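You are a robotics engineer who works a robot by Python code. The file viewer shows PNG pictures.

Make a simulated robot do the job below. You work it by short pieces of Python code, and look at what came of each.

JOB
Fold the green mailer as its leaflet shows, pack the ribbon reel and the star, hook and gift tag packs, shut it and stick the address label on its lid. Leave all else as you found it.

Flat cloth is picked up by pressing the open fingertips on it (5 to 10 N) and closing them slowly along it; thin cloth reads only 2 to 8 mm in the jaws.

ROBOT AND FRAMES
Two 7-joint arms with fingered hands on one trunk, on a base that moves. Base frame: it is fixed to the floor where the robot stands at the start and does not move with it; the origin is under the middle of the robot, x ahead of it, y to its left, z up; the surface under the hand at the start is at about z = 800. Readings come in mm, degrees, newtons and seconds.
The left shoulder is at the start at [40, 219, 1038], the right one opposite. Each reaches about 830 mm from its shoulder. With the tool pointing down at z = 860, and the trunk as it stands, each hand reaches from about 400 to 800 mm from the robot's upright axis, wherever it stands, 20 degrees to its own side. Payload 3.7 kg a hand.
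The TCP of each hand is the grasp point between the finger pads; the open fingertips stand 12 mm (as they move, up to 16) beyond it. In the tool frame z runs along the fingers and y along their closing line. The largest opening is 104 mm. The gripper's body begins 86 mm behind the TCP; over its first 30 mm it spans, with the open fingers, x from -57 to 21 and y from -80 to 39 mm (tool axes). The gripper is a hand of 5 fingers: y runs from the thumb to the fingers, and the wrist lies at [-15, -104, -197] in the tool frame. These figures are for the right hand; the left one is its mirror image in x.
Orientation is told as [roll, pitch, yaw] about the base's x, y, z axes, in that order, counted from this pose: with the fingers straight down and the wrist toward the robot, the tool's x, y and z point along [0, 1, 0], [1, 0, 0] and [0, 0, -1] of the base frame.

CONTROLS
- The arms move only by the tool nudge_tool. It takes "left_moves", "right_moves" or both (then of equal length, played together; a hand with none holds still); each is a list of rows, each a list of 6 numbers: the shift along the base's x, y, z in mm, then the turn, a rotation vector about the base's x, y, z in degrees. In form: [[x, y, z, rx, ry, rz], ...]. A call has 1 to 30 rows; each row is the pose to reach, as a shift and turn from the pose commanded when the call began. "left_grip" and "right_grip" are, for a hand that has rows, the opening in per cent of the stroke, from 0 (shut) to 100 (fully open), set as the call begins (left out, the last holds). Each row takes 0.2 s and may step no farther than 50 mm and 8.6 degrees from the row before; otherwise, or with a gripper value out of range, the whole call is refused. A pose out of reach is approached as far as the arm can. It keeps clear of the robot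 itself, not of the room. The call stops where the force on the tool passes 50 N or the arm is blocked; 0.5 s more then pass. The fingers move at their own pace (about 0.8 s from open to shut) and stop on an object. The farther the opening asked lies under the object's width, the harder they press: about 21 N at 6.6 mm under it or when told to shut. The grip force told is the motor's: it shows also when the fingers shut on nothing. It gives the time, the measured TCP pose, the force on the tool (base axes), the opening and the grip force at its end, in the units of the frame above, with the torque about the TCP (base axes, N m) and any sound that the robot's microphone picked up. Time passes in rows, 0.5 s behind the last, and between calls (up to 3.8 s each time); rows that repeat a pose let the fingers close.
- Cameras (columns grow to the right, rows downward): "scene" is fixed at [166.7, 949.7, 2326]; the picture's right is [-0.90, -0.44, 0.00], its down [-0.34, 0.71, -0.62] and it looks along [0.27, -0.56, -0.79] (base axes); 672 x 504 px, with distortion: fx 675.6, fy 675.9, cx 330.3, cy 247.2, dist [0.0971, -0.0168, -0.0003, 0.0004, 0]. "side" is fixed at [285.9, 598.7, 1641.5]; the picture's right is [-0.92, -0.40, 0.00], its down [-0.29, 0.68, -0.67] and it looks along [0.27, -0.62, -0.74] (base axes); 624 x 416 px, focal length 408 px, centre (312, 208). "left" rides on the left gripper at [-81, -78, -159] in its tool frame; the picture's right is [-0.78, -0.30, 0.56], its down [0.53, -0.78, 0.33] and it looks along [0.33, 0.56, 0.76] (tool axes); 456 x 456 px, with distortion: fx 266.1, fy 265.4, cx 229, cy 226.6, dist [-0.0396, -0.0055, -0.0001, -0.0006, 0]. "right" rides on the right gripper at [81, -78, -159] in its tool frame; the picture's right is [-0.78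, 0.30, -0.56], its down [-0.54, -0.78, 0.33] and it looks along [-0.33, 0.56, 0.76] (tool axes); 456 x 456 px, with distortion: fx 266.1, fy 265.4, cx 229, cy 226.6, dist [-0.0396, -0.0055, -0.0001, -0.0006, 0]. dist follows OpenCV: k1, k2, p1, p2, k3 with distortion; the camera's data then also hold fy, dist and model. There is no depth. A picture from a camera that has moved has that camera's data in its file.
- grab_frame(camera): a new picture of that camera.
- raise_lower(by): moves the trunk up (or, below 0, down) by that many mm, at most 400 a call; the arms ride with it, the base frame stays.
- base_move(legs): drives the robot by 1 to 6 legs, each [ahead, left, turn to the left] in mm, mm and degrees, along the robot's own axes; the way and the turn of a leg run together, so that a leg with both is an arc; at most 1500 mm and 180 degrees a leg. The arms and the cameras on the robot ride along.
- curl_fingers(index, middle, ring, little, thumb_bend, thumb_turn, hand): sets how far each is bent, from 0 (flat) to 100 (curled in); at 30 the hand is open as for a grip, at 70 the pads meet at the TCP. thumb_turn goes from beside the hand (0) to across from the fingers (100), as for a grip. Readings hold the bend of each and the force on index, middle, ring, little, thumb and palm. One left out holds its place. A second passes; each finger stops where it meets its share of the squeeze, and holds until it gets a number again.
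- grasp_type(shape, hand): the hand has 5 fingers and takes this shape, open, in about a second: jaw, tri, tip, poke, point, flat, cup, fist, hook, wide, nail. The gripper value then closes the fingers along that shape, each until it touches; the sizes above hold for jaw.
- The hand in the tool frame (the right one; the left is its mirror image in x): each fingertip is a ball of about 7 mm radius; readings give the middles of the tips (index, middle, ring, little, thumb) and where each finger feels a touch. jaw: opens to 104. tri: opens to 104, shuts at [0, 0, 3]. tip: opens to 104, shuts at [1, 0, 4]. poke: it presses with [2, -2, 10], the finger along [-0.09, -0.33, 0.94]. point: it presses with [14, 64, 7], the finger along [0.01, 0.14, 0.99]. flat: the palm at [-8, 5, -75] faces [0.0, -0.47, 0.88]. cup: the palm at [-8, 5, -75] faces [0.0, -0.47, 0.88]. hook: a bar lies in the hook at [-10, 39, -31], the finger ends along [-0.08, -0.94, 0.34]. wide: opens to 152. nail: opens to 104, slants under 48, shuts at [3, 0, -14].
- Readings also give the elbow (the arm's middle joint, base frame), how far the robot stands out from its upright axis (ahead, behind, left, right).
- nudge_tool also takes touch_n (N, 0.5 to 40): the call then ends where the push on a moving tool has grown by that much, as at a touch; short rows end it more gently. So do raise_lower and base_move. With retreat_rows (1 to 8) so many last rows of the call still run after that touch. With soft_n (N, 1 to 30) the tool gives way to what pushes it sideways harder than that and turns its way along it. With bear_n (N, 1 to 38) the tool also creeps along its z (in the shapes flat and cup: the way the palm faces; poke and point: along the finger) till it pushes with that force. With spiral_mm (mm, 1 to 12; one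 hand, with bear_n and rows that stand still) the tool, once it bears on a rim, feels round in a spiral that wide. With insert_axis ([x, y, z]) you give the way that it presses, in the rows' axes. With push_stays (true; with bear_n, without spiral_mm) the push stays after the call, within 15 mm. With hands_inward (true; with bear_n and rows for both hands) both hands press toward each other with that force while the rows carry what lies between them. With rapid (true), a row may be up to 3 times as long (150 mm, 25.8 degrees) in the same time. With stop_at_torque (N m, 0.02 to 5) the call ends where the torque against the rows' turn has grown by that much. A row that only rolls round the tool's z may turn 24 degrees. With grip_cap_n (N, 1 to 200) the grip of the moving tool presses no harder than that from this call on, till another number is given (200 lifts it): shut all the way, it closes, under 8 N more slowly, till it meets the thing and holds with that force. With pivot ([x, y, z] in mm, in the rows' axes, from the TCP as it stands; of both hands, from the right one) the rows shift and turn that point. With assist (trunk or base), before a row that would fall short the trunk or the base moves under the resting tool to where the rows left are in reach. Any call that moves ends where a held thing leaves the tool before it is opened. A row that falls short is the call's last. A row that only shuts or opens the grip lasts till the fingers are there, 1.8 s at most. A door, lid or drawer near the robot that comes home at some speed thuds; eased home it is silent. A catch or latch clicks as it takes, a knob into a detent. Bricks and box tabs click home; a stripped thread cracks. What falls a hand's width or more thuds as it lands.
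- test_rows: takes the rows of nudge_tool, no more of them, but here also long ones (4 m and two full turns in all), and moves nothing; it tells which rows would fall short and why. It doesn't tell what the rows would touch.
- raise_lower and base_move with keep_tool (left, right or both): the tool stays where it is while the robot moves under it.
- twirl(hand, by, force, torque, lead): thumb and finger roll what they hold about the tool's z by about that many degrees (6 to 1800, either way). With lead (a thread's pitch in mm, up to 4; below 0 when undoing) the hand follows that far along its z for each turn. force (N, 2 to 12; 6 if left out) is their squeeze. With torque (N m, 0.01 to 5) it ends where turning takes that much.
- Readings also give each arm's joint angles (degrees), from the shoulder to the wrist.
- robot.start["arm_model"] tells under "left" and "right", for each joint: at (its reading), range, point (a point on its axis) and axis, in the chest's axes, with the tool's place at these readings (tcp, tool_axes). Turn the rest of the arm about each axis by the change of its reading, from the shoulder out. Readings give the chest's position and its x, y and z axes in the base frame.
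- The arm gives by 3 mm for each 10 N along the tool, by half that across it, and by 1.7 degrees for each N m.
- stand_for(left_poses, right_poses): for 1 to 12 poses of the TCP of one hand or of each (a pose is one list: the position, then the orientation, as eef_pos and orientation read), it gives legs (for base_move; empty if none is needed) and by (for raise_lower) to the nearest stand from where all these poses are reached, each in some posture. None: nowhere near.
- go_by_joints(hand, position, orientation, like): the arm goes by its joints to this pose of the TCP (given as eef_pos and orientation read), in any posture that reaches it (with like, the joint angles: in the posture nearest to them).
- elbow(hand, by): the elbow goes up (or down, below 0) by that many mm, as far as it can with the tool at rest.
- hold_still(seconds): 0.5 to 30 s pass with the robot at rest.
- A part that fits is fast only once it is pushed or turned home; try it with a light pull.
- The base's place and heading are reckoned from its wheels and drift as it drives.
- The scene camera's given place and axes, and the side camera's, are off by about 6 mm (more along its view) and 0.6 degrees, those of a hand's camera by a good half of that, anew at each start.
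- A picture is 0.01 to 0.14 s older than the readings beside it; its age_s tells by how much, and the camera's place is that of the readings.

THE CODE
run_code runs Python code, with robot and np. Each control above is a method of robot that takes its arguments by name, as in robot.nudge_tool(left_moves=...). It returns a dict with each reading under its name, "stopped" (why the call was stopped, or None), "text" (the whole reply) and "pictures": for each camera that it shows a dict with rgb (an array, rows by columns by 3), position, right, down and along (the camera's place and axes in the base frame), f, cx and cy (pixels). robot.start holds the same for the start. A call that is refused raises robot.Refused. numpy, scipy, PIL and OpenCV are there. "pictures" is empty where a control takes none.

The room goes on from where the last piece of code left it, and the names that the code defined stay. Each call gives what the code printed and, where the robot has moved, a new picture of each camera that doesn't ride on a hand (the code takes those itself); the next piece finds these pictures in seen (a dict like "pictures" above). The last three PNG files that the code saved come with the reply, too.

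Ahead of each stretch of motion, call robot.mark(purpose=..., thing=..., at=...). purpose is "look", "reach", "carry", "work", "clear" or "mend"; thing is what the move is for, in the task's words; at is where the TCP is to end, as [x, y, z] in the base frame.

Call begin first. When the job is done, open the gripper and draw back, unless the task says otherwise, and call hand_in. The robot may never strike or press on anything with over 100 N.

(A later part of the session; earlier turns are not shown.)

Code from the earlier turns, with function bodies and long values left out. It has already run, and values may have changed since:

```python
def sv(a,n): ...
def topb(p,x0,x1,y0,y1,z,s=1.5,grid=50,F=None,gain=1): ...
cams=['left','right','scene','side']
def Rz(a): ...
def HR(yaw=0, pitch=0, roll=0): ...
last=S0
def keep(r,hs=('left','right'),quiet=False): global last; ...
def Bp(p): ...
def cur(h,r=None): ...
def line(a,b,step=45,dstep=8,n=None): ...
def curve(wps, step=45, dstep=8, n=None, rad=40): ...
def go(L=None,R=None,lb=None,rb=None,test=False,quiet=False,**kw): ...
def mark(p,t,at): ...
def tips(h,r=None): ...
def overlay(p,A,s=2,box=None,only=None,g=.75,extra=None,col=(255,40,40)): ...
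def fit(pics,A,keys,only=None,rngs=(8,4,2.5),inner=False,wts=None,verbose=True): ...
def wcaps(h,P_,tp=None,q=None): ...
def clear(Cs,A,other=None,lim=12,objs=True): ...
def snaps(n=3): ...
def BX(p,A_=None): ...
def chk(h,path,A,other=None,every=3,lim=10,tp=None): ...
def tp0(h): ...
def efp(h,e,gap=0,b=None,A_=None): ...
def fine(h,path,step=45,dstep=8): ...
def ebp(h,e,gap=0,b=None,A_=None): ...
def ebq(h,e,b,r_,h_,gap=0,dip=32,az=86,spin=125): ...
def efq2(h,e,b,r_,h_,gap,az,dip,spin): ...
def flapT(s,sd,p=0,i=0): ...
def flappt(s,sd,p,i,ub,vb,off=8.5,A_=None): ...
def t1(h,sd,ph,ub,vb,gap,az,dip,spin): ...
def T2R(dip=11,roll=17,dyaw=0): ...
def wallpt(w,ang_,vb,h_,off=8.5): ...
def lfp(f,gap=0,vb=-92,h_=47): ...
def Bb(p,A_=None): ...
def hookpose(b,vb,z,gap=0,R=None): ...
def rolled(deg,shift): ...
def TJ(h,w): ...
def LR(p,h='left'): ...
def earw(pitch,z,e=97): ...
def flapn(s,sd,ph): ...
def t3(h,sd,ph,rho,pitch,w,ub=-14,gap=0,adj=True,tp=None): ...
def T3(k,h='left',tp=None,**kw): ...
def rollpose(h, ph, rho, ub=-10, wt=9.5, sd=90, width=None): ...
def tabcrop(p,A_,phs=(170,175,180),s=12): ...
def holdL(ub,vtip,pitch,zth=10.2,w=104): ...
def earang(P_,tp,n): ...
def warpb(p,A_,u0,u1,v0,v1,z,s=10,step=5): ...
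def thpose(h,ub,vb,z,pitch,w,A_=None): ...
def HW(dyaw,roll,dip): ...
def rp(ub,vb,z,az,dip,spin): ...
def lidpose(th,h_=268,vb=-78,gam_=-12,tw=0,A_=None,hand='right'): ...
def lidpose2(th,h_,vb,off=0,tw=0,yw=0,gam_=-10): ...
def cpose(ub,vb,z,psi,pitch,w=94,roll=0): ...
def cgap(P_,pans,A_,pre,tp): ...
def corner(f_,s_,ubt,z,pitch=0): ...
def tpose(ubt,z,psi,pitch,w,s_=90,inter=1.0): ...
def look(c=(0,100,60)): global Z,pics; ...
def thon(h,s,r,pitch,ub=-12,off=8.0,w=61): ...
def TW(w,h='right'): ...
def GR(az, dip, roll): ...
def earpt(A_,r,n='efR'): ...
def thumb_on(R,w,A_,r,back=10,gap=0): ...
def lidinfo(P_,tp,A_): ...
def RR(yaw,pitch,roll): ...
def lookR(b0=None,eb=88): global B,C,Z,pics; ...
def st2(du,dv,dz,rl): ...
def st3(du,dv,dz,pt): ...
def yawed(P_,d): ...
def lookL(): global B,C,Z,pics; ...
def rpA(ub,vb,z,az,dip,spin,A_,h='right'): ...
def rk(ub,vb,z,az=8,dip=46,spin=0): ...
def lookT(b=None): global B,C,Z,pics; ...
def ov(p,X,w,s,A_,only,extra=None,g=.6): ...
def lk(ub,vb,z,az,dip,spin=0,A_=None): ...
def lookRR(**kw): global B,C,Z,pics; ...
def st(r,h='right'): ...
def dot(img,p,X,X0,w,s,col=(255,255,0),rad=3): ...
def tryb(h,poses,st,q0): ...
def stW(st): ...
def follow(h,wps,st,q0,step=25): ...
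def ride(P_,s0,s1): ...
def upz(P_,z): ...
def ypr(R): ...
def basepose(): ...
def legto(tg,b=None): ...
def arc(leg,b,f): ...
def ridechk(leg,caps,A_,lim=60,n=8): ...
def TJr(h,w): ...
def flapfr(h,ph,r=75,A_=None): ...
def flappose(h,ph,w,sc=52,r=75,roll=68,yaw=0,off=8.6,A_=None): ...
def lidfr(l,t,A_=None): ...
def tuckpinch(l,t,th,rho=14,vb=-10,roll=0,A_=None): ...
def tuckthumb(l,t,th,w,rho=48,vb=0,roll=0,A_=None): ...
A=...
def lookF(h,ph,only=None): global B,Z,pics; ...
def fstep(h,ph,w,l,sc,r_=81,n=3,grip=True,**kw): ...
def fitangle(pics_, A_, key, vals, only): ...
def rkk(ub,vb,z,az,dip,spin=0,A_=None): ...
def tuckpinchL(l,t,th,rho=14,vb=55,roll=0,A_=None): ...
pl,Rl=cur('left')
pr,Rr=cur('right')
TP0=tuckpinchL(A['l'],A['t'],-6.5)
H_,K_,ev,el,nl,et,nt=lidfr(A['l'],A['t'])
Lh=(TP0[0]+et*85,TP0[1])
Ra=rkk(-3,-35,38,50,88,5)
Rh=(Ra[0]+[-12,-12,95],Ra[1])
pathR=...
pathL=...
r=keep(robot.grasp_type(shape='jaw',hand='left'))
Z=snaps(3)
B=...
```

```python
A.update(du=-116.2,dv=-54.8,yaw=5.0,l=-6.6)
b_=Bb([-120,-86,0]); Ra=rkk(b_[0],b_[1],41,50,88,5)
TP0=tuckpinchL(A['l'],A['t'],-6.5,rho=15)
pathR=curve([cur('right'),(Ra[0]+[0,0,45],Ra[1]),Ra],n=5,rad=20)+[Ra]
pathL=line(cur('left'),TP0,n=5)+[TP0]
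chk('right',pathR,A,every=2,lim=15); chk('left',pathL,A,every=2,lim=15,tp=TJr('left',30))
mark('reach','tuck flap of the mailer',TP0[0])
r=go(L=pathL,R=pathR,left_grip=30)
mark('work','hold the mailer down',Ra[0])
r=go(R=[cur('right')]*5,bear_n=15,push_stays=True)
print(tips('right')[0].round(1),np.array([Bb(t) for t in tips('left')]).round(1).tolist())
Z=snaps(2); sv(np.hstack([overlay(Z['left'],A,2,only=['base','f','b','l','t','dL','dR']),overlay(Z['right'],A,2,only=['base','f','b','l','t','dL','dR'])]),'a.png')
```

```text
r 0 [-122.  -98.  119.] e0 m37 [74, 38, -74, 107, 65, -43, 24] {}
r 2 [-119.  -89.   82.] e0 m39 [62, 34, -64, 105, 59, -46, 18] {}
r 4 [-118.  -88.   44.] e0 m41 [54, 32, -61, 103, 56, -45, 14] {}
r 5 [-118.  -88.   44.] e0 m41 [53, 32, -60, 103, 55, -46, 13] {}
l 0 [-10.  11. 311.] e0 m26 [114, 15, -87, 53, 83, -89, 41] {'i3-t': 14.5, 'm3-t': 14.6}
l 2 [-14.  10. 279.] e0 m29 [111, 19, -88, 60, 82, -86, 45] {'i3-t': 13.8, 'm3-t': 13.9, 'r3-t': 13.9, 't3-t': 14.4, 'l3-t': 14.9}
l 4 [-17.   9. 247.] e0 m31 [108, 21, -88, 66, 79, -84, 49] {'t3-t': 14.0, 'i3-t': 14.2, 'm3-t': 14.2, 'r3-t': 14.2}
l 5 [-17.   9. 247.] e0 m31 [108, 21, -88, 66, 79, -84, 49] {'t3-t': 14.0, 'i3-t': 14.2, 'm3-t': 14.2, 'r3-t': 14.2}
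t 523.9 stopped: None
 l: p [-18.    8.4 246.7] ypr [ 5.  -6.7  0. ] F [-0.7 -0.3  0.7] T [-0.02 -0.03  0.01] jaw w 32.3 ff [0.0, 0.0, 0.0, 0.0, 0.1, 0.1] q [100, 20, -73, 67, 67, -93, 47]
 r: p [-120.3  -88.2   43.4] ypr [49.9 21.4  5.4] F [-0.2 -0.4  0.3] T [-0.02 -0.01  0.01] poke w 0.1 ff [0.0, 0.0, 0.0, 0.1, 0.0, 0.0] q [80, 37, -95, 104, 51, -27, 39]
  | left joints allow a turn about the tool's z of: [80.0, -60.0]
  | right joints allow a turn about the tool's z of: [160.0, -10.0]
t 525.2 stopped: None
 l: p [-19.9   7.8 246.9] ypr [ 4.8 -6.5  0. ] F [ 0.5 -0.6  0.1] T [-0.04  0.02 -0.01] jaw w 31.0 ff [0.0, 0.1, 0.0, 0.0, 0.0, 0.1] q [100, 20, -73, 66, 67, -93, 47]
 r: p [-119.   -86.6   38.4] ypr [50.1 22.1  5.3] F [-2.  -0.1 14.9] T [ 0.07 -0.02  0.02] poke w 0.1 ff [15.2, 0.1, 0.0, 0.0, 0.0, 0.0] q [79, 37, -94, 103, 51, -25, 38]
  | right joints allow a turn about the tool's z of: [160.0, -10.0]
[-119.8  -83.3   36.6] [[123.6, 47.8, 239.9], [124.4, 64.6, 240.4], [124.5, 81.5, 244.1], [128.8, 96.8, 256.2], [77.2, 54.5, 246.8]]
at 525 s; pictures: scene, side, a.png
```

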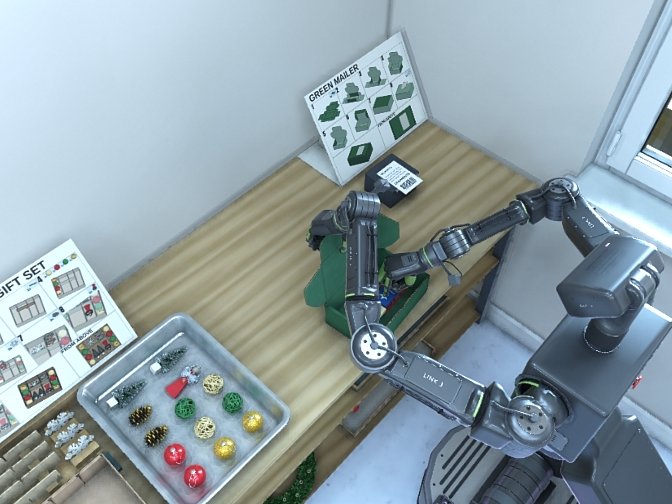

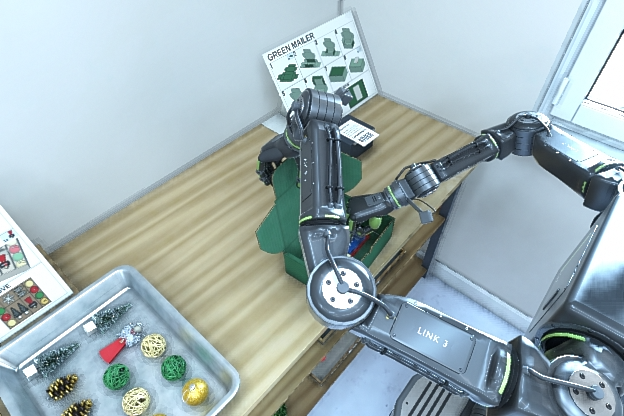

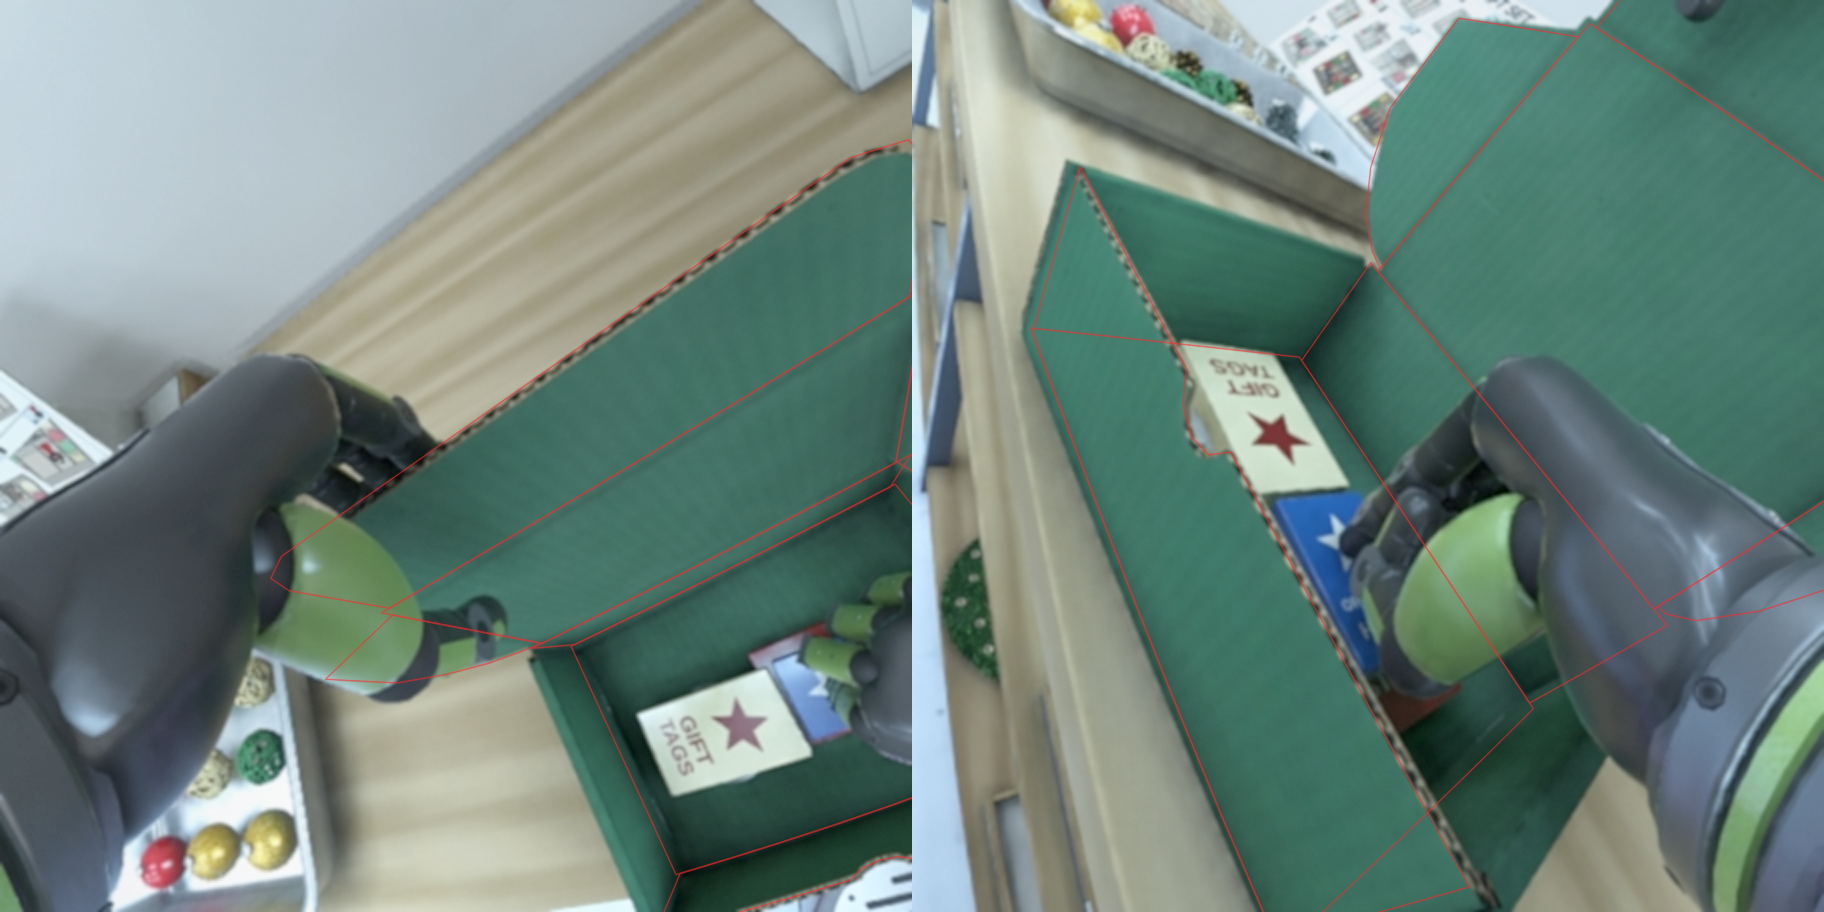

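```python
def tpath(ths,lead=18,l=None,rho=15): 
    l=A['l'] if l is None else l
    return [tuckpinchL(l,max(1.5,th-(l-1.7)-lead),th,rho=rho) for th in ths]
full=tpath(np.arange(1,86,7.))
ths=np.arange(1,86,7.)
chk('left',full,lambda i:{**A,'t':max(1.5,ths[i]+8.3-18)},other=[cur('right')],every=3,lim=12,tp=TJr('left',2))
print(go(L=full,test=True).split('\n')[0])
mark('work','fold the tuck flap of the mailer',full[-1][0])
r=go(L=[cur('left')]*3,left_grip=0,grip_cap_n=12,quiet=True); print(r['stopped'],r['left_finger forces'],r['left_fingertips'])
r=go(L=full[:7])
def lookT(l,t,keys=('l','t')):
    global Z,B
    Z=snaps(3)
    B=fit([Z[k] for k in cams],{**A,'l':l,'t':t},list(keys),rngs=(9,6,3,2),only=['l','t','dL'])
    sv(np.hstack([overlay(Z['left'],B,2,only=['base','f','b','l','t','dL','dR']),overlay(Z['right'],B,2,only=['base','f','b','l','t','dL','dR'])]),'a.png')
    Bf={**B,'du':B['du']+4,'dv':B['dv']+3.3}
    sv(np.hstack([ov(Z['scene'],BX([20,0,130]),200,4,Bf,['base','f','b','l','t','dL','dR']),ov(Z['side'],BX([20,0,130]),200,4,Bf,['base','f','b','l','t','dL','dR'])]),'b.png')
    print(last.get('left_touch'))
lookT(-6.6,28)
```

```text
l 0 [-18.   9. 247.] e0 m33 [107, 25, -87, 75, 71, -82, 55] {'l3-t': -1.0, 'r3-t': -0.4, 't3-t': 0.0, 'i3-t': 0.2, 'm3-t': 0.2, 'l2-t': 7.3, 'i2-t': 8.2}
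l 3 [-22.   9. 247.] e0 m36 [101, 32, -84, 98, 45, -79, 72] {'l3-t': -4.0, 'r3-t': -1.3, 't3-t': -0.2, 'i3-t': 0.0, 'm3-t': 0.1, 'i1-t': 1.5, 'l1-t': 1.6}
l 6 [-28.   8. 245.] e0 m32 [82, 35, -74, 112, 10, -83, 75] {'l3-t': -4.0, 'r3-t': -1.3, 't3-t': -0.2, 'i3-t': 0.0, 'm3-t': 0.1, 'i1-t': 1.5, 'l1-t': 1.6}
l 9 [-33.   8. 241.] e0 m29 [44, 22, -44, 115, -32, -66, 57] {'l3-t': -4.0, 'r3-t': -1.3, 't3-t': -0.2, 'i3-t': 0.0, 'm3-t': 0.1, 'i1-t': 1.5, 'l1-t': 1.6}
l 12 [-36.   7. 235.] e0 m37 [32, 20, -42, 107, -71, -48, 82] {'l3-t': -4.0, 'r3-t': -1.3, 't3-t': -0.2, 'i3-t': 0.0, 'm3-t': 0.1, 'i1-t': 1.5, 'l1-t': 1.6}
every row is in reach
None [6.0, 1.8, 1.1, 2.0, 11.0, 0.0] [[-4.5, 4.3, 3.7], [11.0, 4.6, 3.0], [28.3, 3.6, 0.2], [43.0, 3.0, -12.0], [0.2, -9.6, 3.4]]
t 529.9 stopped: None
 l: p [-28.    7.8 248.6] ypr [ 4.5 43.1  0.2] F [-2.5  0.2  2.3] T [ 0.13  0.29 -0.23] jaw w 0.0 ff [6.3, 1.6, 1.1, 6.6, 16.0, 0.0] q [90, 36, -83, 112, 14, -81, 82]
 r: p [-119.8  -87.9   37.3] ypr [50.1 22.   5.4] F [-1.5 -2.2 14.7] T [0.04 0.   0.04] poke w 0.1 ff [13.7, 0.0, 0.0, 0.1, 0.1, 0.0] q [78, 36, -95, 103, 50, -25, 38]
  | left joints allow a turn about the tool's z of: [70.0, -50.0]
fit {'l': (-8.2, 0.2), 't': (37.8, 0.5)} n [12, 4, 38, 29] med 0.8
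[[-6.1, -2.5, 2.0], [11.6, -1.7, 1.3], [28.0, -0.8, -2.4], [43.4, 2.5, -11.9], [-0.1, -6.4, 3.9]]
at 530 s; pictures: scene, side, a.png, b.png
```

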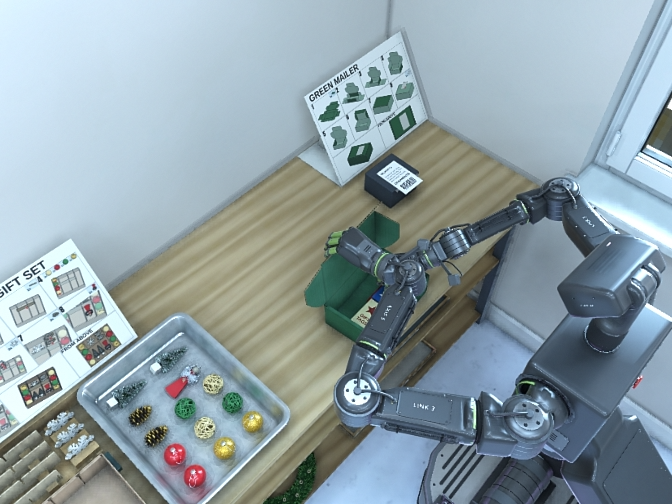

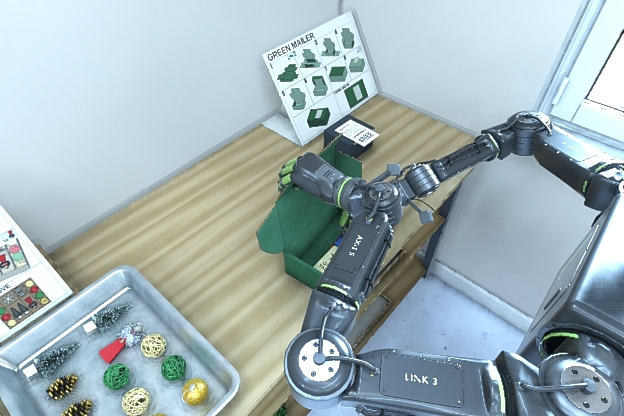

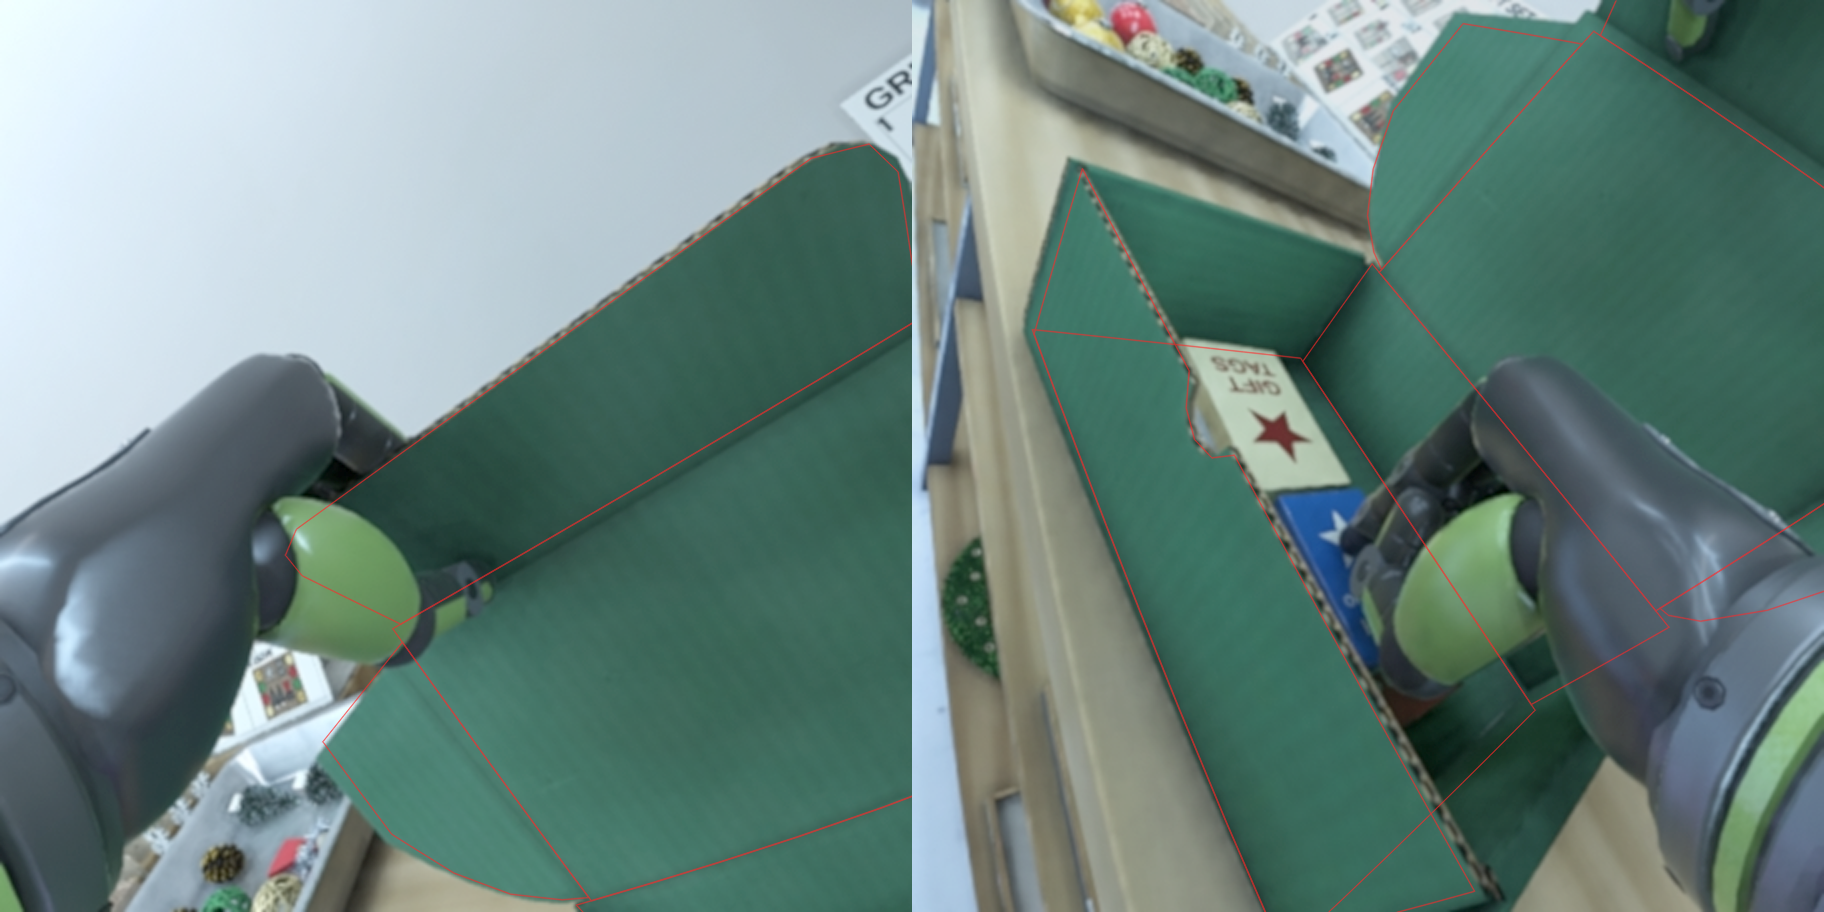

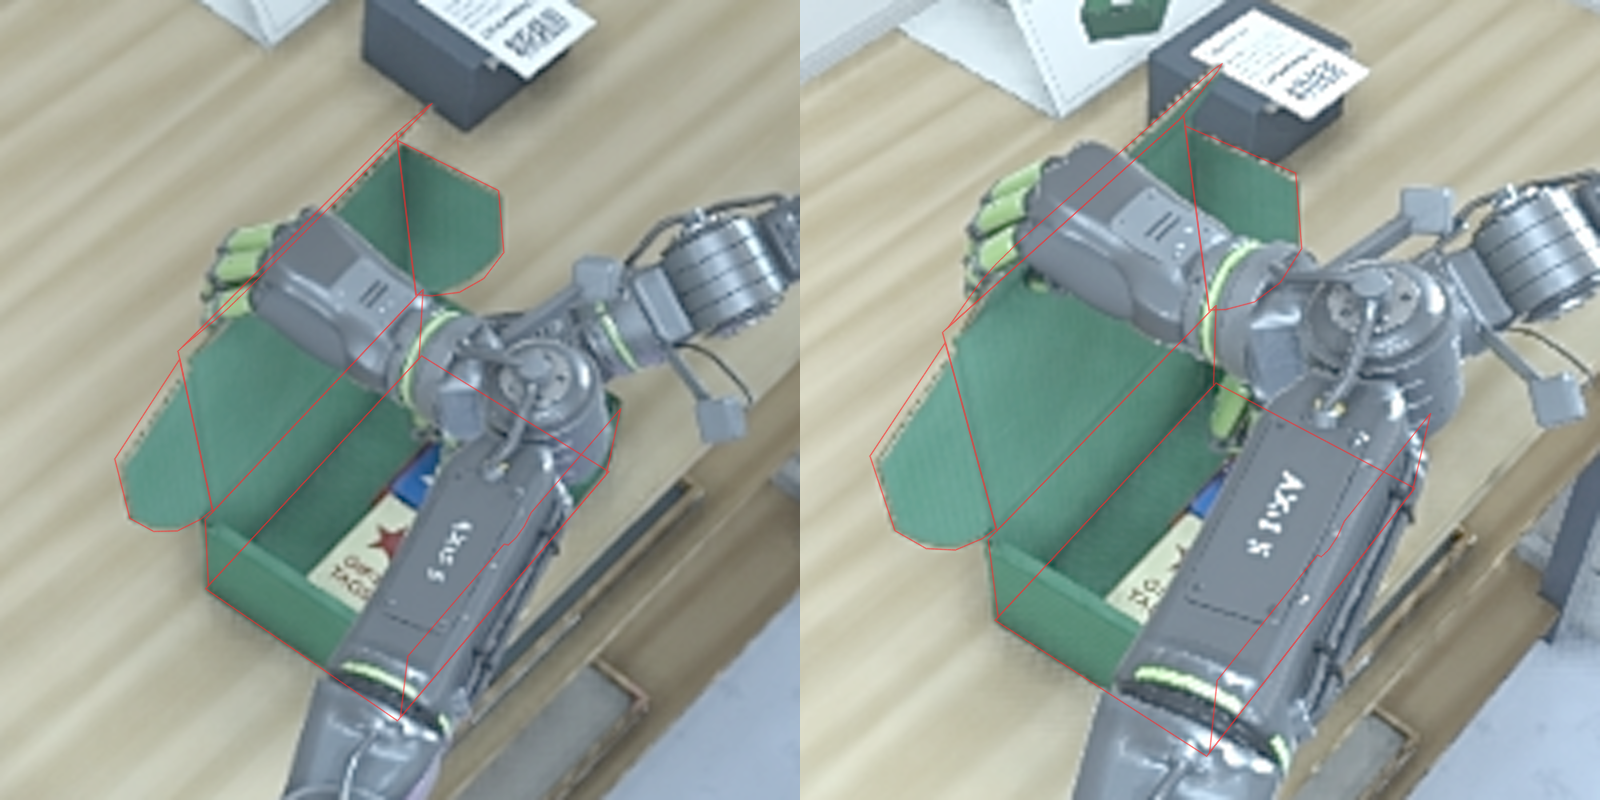

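```python
ths=np.arange(50,93,7.); p2=tpath(ths,lead=15)
chk('left',p2,lambda i:{**A,'t':ths[i]+8.3-15},other=[cur('right')],every=3,lim=25,tp=TJr('left',2))
t=go(L=p2,lb=full[6],test=True).split('\n')[0]; print(t)
if t.startswith('every'):
    r=go(L=p2,lb=full[6]); print(Bp(r['left_elbow']))
    lookT(-6.6,85)
```

```text
l 0 [-30.   8. 244.] e0 m30 [72, 34, -68, 114, -3, -82, 73] {'l3-t': -3.1, 'r3-t': -1.0, 't3-t': -0.1, 'i3-t': 0.1, 'm3-t': 0.1, 'l2-t': 3.4, 'l1-t': 3.8}
l 3 [-35.   8. 239.] e0 m30 [38, 21, -42, 114, -44, -58, 62] {'l3-t': -3.1, 'r3-t': -1.0, 't3-t': -0.1, 'i3-t': 0.1, 'm3-t': 0.1, 'l2-t': 3.4, 'l1-t': 3.8}
l 6 [-37.   7. 232.] e0 m42 [34, 22, -47, 102, -85, -52, 97] {'wrist-f': -4.7, 'l3-t': -3.1, 'r3-t': -1.0, 't3-t': -0.1, 'i3-t': 0.1, 'm3-t': 0.1, 'l2-t': 3.4}
every row is in reach
t 531.8 stopped: None
 l: p [-37.   6. 236.] ypr [-163.    87.8  167.6] F [-1.  -0.8  3.3] T [ 0.31  0.24 -0.01] jaw w 0.0 ff [4.6, 1.7, 1.6, 6.5, 12.3, 0.1] q [75, 33, -101, 103, -58, -90, 110]
 r: p [-120.2  -87.9   37. ] ypr [50.  22.1  5.3] F [-2.3 -3.1 13.9] T [ 0.1  -0.09  0.  ] poke w 0.1 ff [14.3, 0.0, 0.0, 0.0, 0.0, 0.1] q [79, 37, -94, 103, 51, -25, 38]
  | left joints allow a turn about the tool's z of: [300.0, -150.0]
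[-332.25363808  267.93937937  206.7       ]
fit {'l': (-9.4, 0.1), 't': (93.1, 2.6)} n [2, 2, 56, 43] med 0.5
[[-5.5, -1.3, 3.7], [10.9, -1.2, 1.8], [27.6, 0.2, -1.2], [42.7, 2.2, -12.0], [-0.6, -4.8, 4.0]]
at 532 s; pictures: scene, side, a.png, b.png
```

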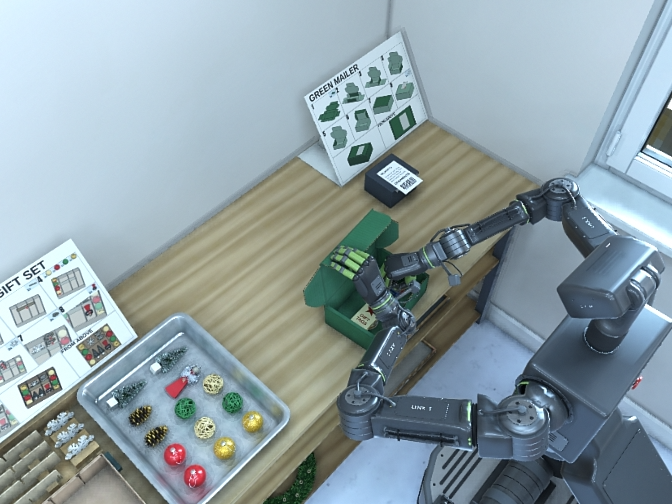

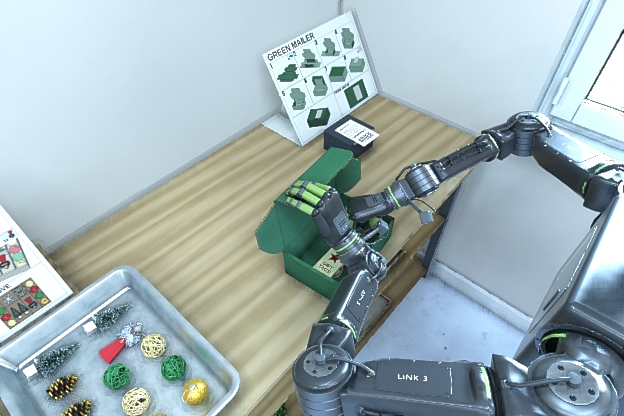

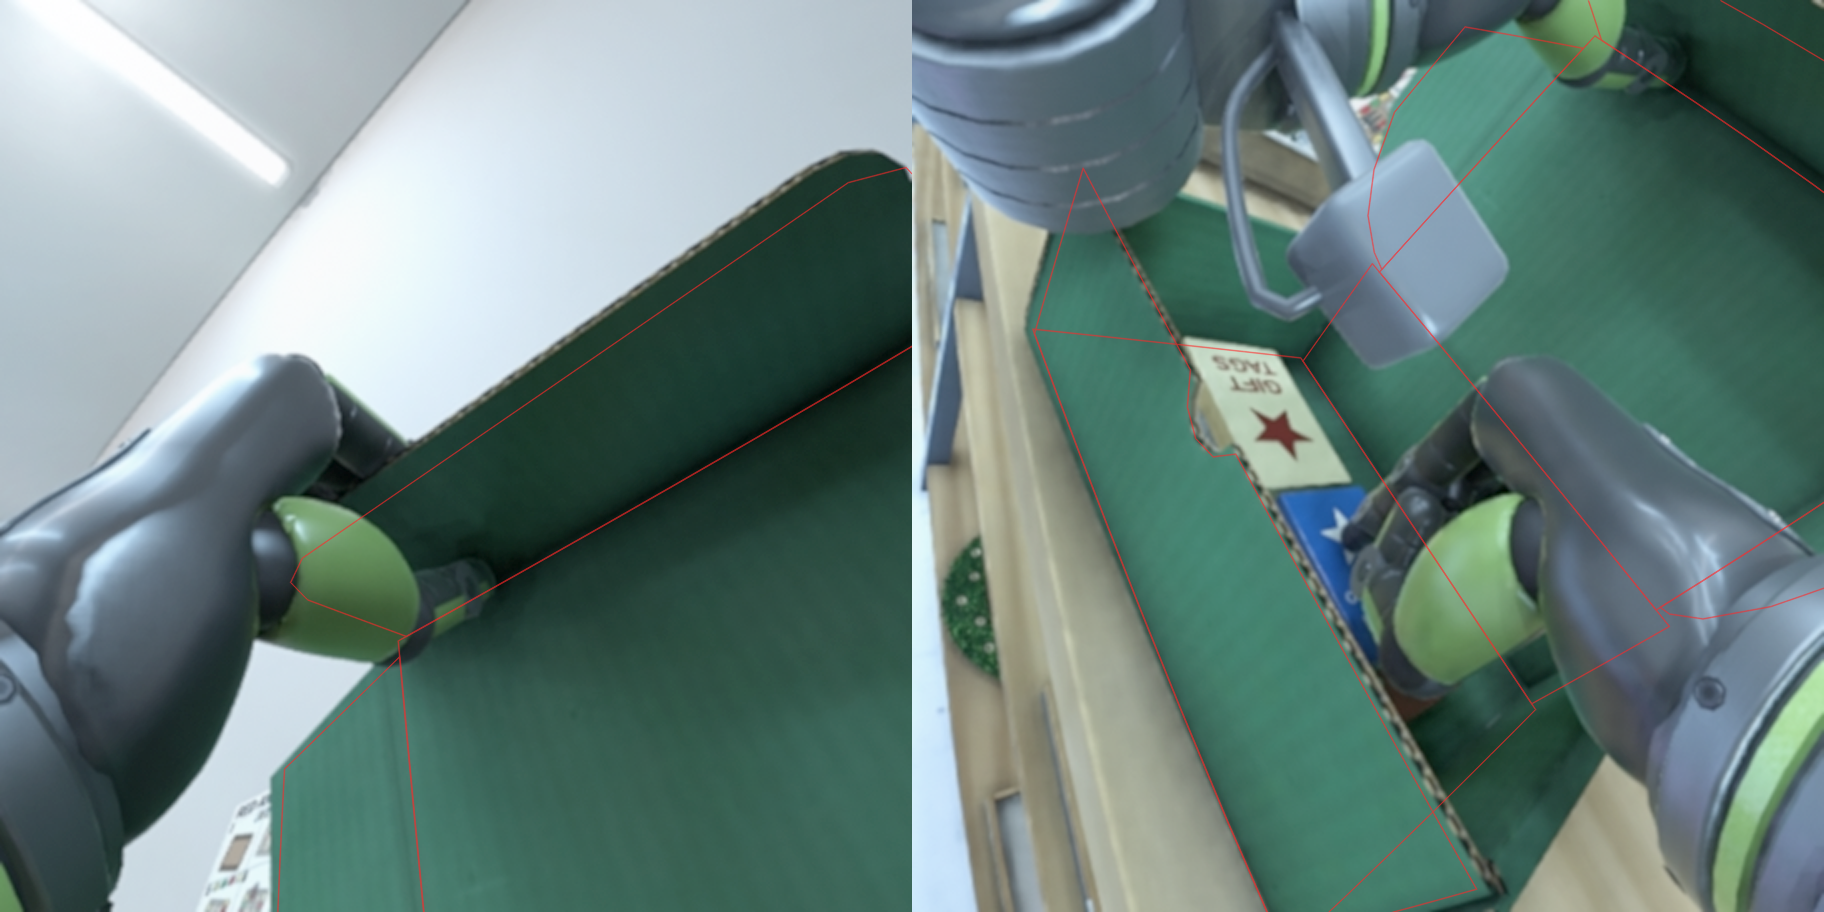

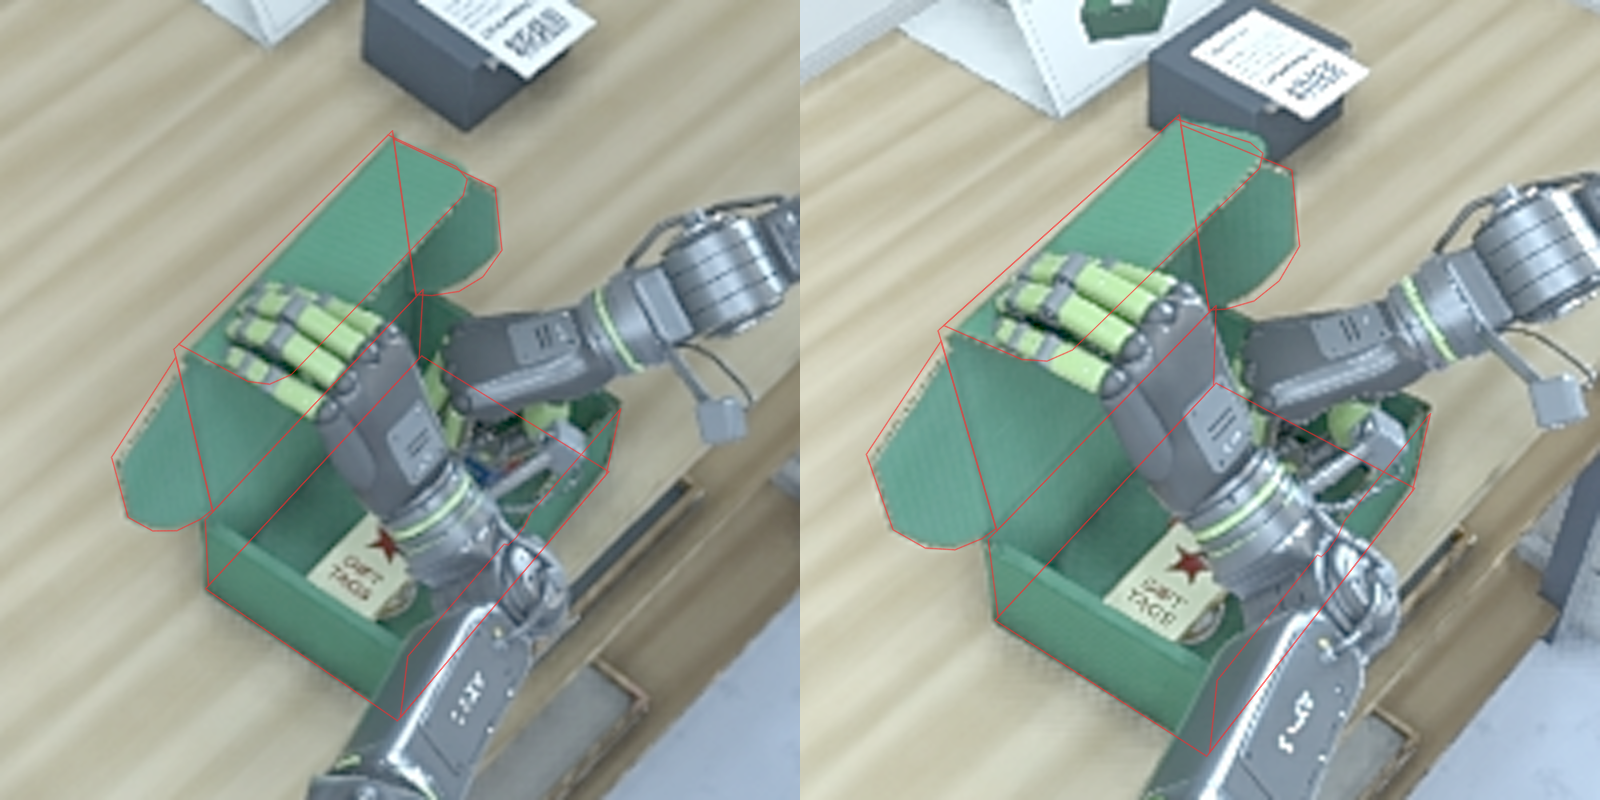

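```python
pl,Rl=cur('left')
A.update(l=-6.5,t=38)
def lshift(P_,d): return (P_[0]+Rz(A['yaw'])@np.array(d,float),P_[1])
F0=flappose('left',-11,103,sc=52,r=72); Fo=lshift(F0,[6,50,12])
back=[tuckpinchL(-6.6,t_,th,rho=rh) for th,t_,rh in((85,80,15),(77,72,16),(69,64,18),(61,56,20),(53,48,23))]
back=[lshift(P_,[0,0,3]) for P_ in back]
out_=curve([back[-1],lshift(tuckpinchL(-6.6,38,42,rho=40),[0,45,3]),(BX([110,215,255]),HR(A['yaw'],18,-35)),Fo,F0],step=38,dstep=8,rad=30)
print(len(out_))
chk('left',out_,A,other=[cur('right')],every=1,lim=22,tp=TJr('left',80))
print(clear(wcaps('left',F0,tp=TJr('left',103)),A,lim=20))
print(go(L=back+out_,test=True).split('\n')[0])
```

```text
13
l 0 [-42.  38. 263.] e0 m27 [83, 41, -73, 117, 11, -82, 75] {}
l 1 [-42.  65. 267.] e0 m28 [83, 46, -68, 116, 23, -76, 72] {}
l 2 [-39.  87. 265.] e0 m31 [82, 51, -65, 113, 32, -68, 69] {}
l 3 [-36. 107. 263.] e0 m35 [80, 55, -61, 109, 43, -60, 65] {}
l 4 [-32. 128. 260.] e0 m40 [79, 58, -58, 104, 55, -54, 57] {}
l 5 [-28. 148. 257.] e0 m47 [77, 60, -55, 97, 68, -51, 48] {}
l 6 [-22. 162. 249.] e0 m54 [73, 59, -50, 90, 80, -50, 39] {}
l 7 [-12. 169. 235.] e0 m61 [67, 55, -42, 83, 86, -52, 32] {}
l 8 [  1. 170. 216.] e0 m59 [61, 49, -33, 76, 88, -56, 27] {}
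l 9 [ 13. 170. 197.] e0 m54 [57, 42, -23, 68, 89, -61, 22] {}
l 10 [ 26. 170. 178.] e0 m50 [57, 36, -16, 59, 89, -65, 18] {}
l 11 [ 37. 155. 157.] e0 m48 [57, 30, -11, 51, 88, -67, 15] {}
l 12 [ 36. 121. 148.] e0 m51 [53, 28, -11, 57, 85, -64, 19] {'t2-dL': 16.4, 't3-dL': 18.2}
{'t3-dL': 11.0, 't2-dL': 14.9}
every row is in reach
at 532 s; pictures: scene, side
```

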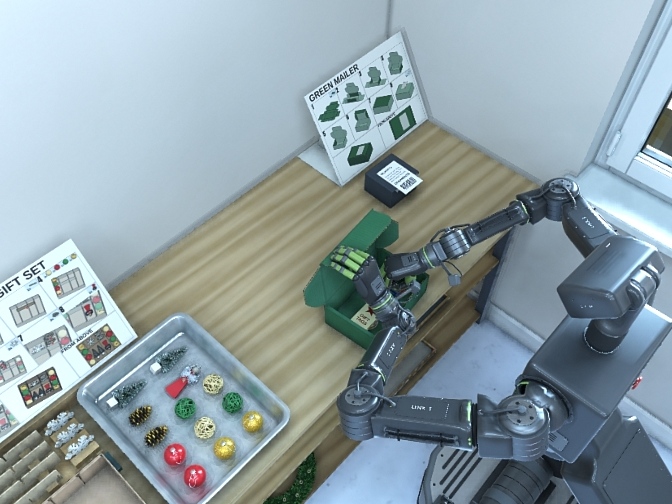

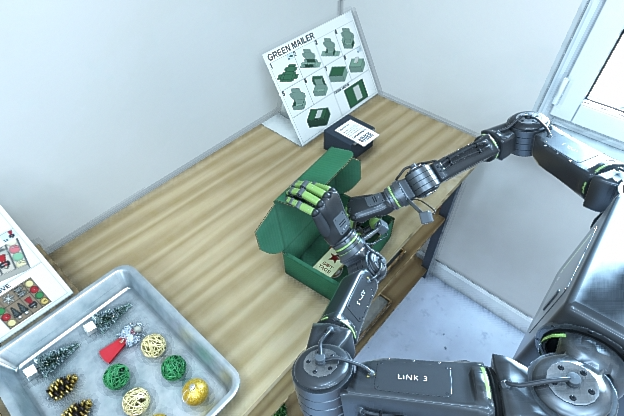

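```python
mark('clear','tuck flap of the mailer',back[-1][0])
r=go(L=back,left_grip=50,quiet=True); print(r['t'],r['stopped'],r['left_gripper_width'],r['left_finger forces'],r['left_ft_force'],Bb(cur('left')[0]).round(1))
if r['stopped'] is None and r['left_gripper_width']>30 and max(r['left_finger forces'])<3:
    mark('reach','left dust flap of the mailer',F0[0])
    r=go(L=fine('left',out_[:-2],45,8.5),left_grip=100)
    lookT(-6.5,38)
```

```text
533.3 None 52.2 [0.0, 0.1, 0.0, 0.0, 0.1, 0.0] [0.2, -0.4, -0.2] [ 85.8  56.6 248.8]
t 536.5 stopped: None
 l: p [ 28.1 169.8 176.7] ypr [  6.    3.3 -62. ] F [-0.3 -0.5  1.2] T [0.   0.02 0.02] jaw w 104.1 ff [0.0, 0.1, 0.1, 0.1, 0.0, 0.0] q [71, 50, -60, 60, 125, -46, 12]
 r: p [-118.5  -85.9   38.2] ypr [50.  22.   5.4] F [-1.7 -2.6 15.6] T [ 0.12 -0.04 -0.04] poke w 0.1 ff [15.2, 0.0, 0.0, 0.1, 0.0, 0.1] q [79, 37, -94, 103, 50, -25, 38]
  | left joints allow a turn about the tool's z of: [40.0, -80.0]
fit {'l': (-7.2, 0.2), 't': (33.6, 0.6)} n [3, 4, 72, 28] med 0.52
None
at 537 s; pictures: scene, side, a.png, b.png
```

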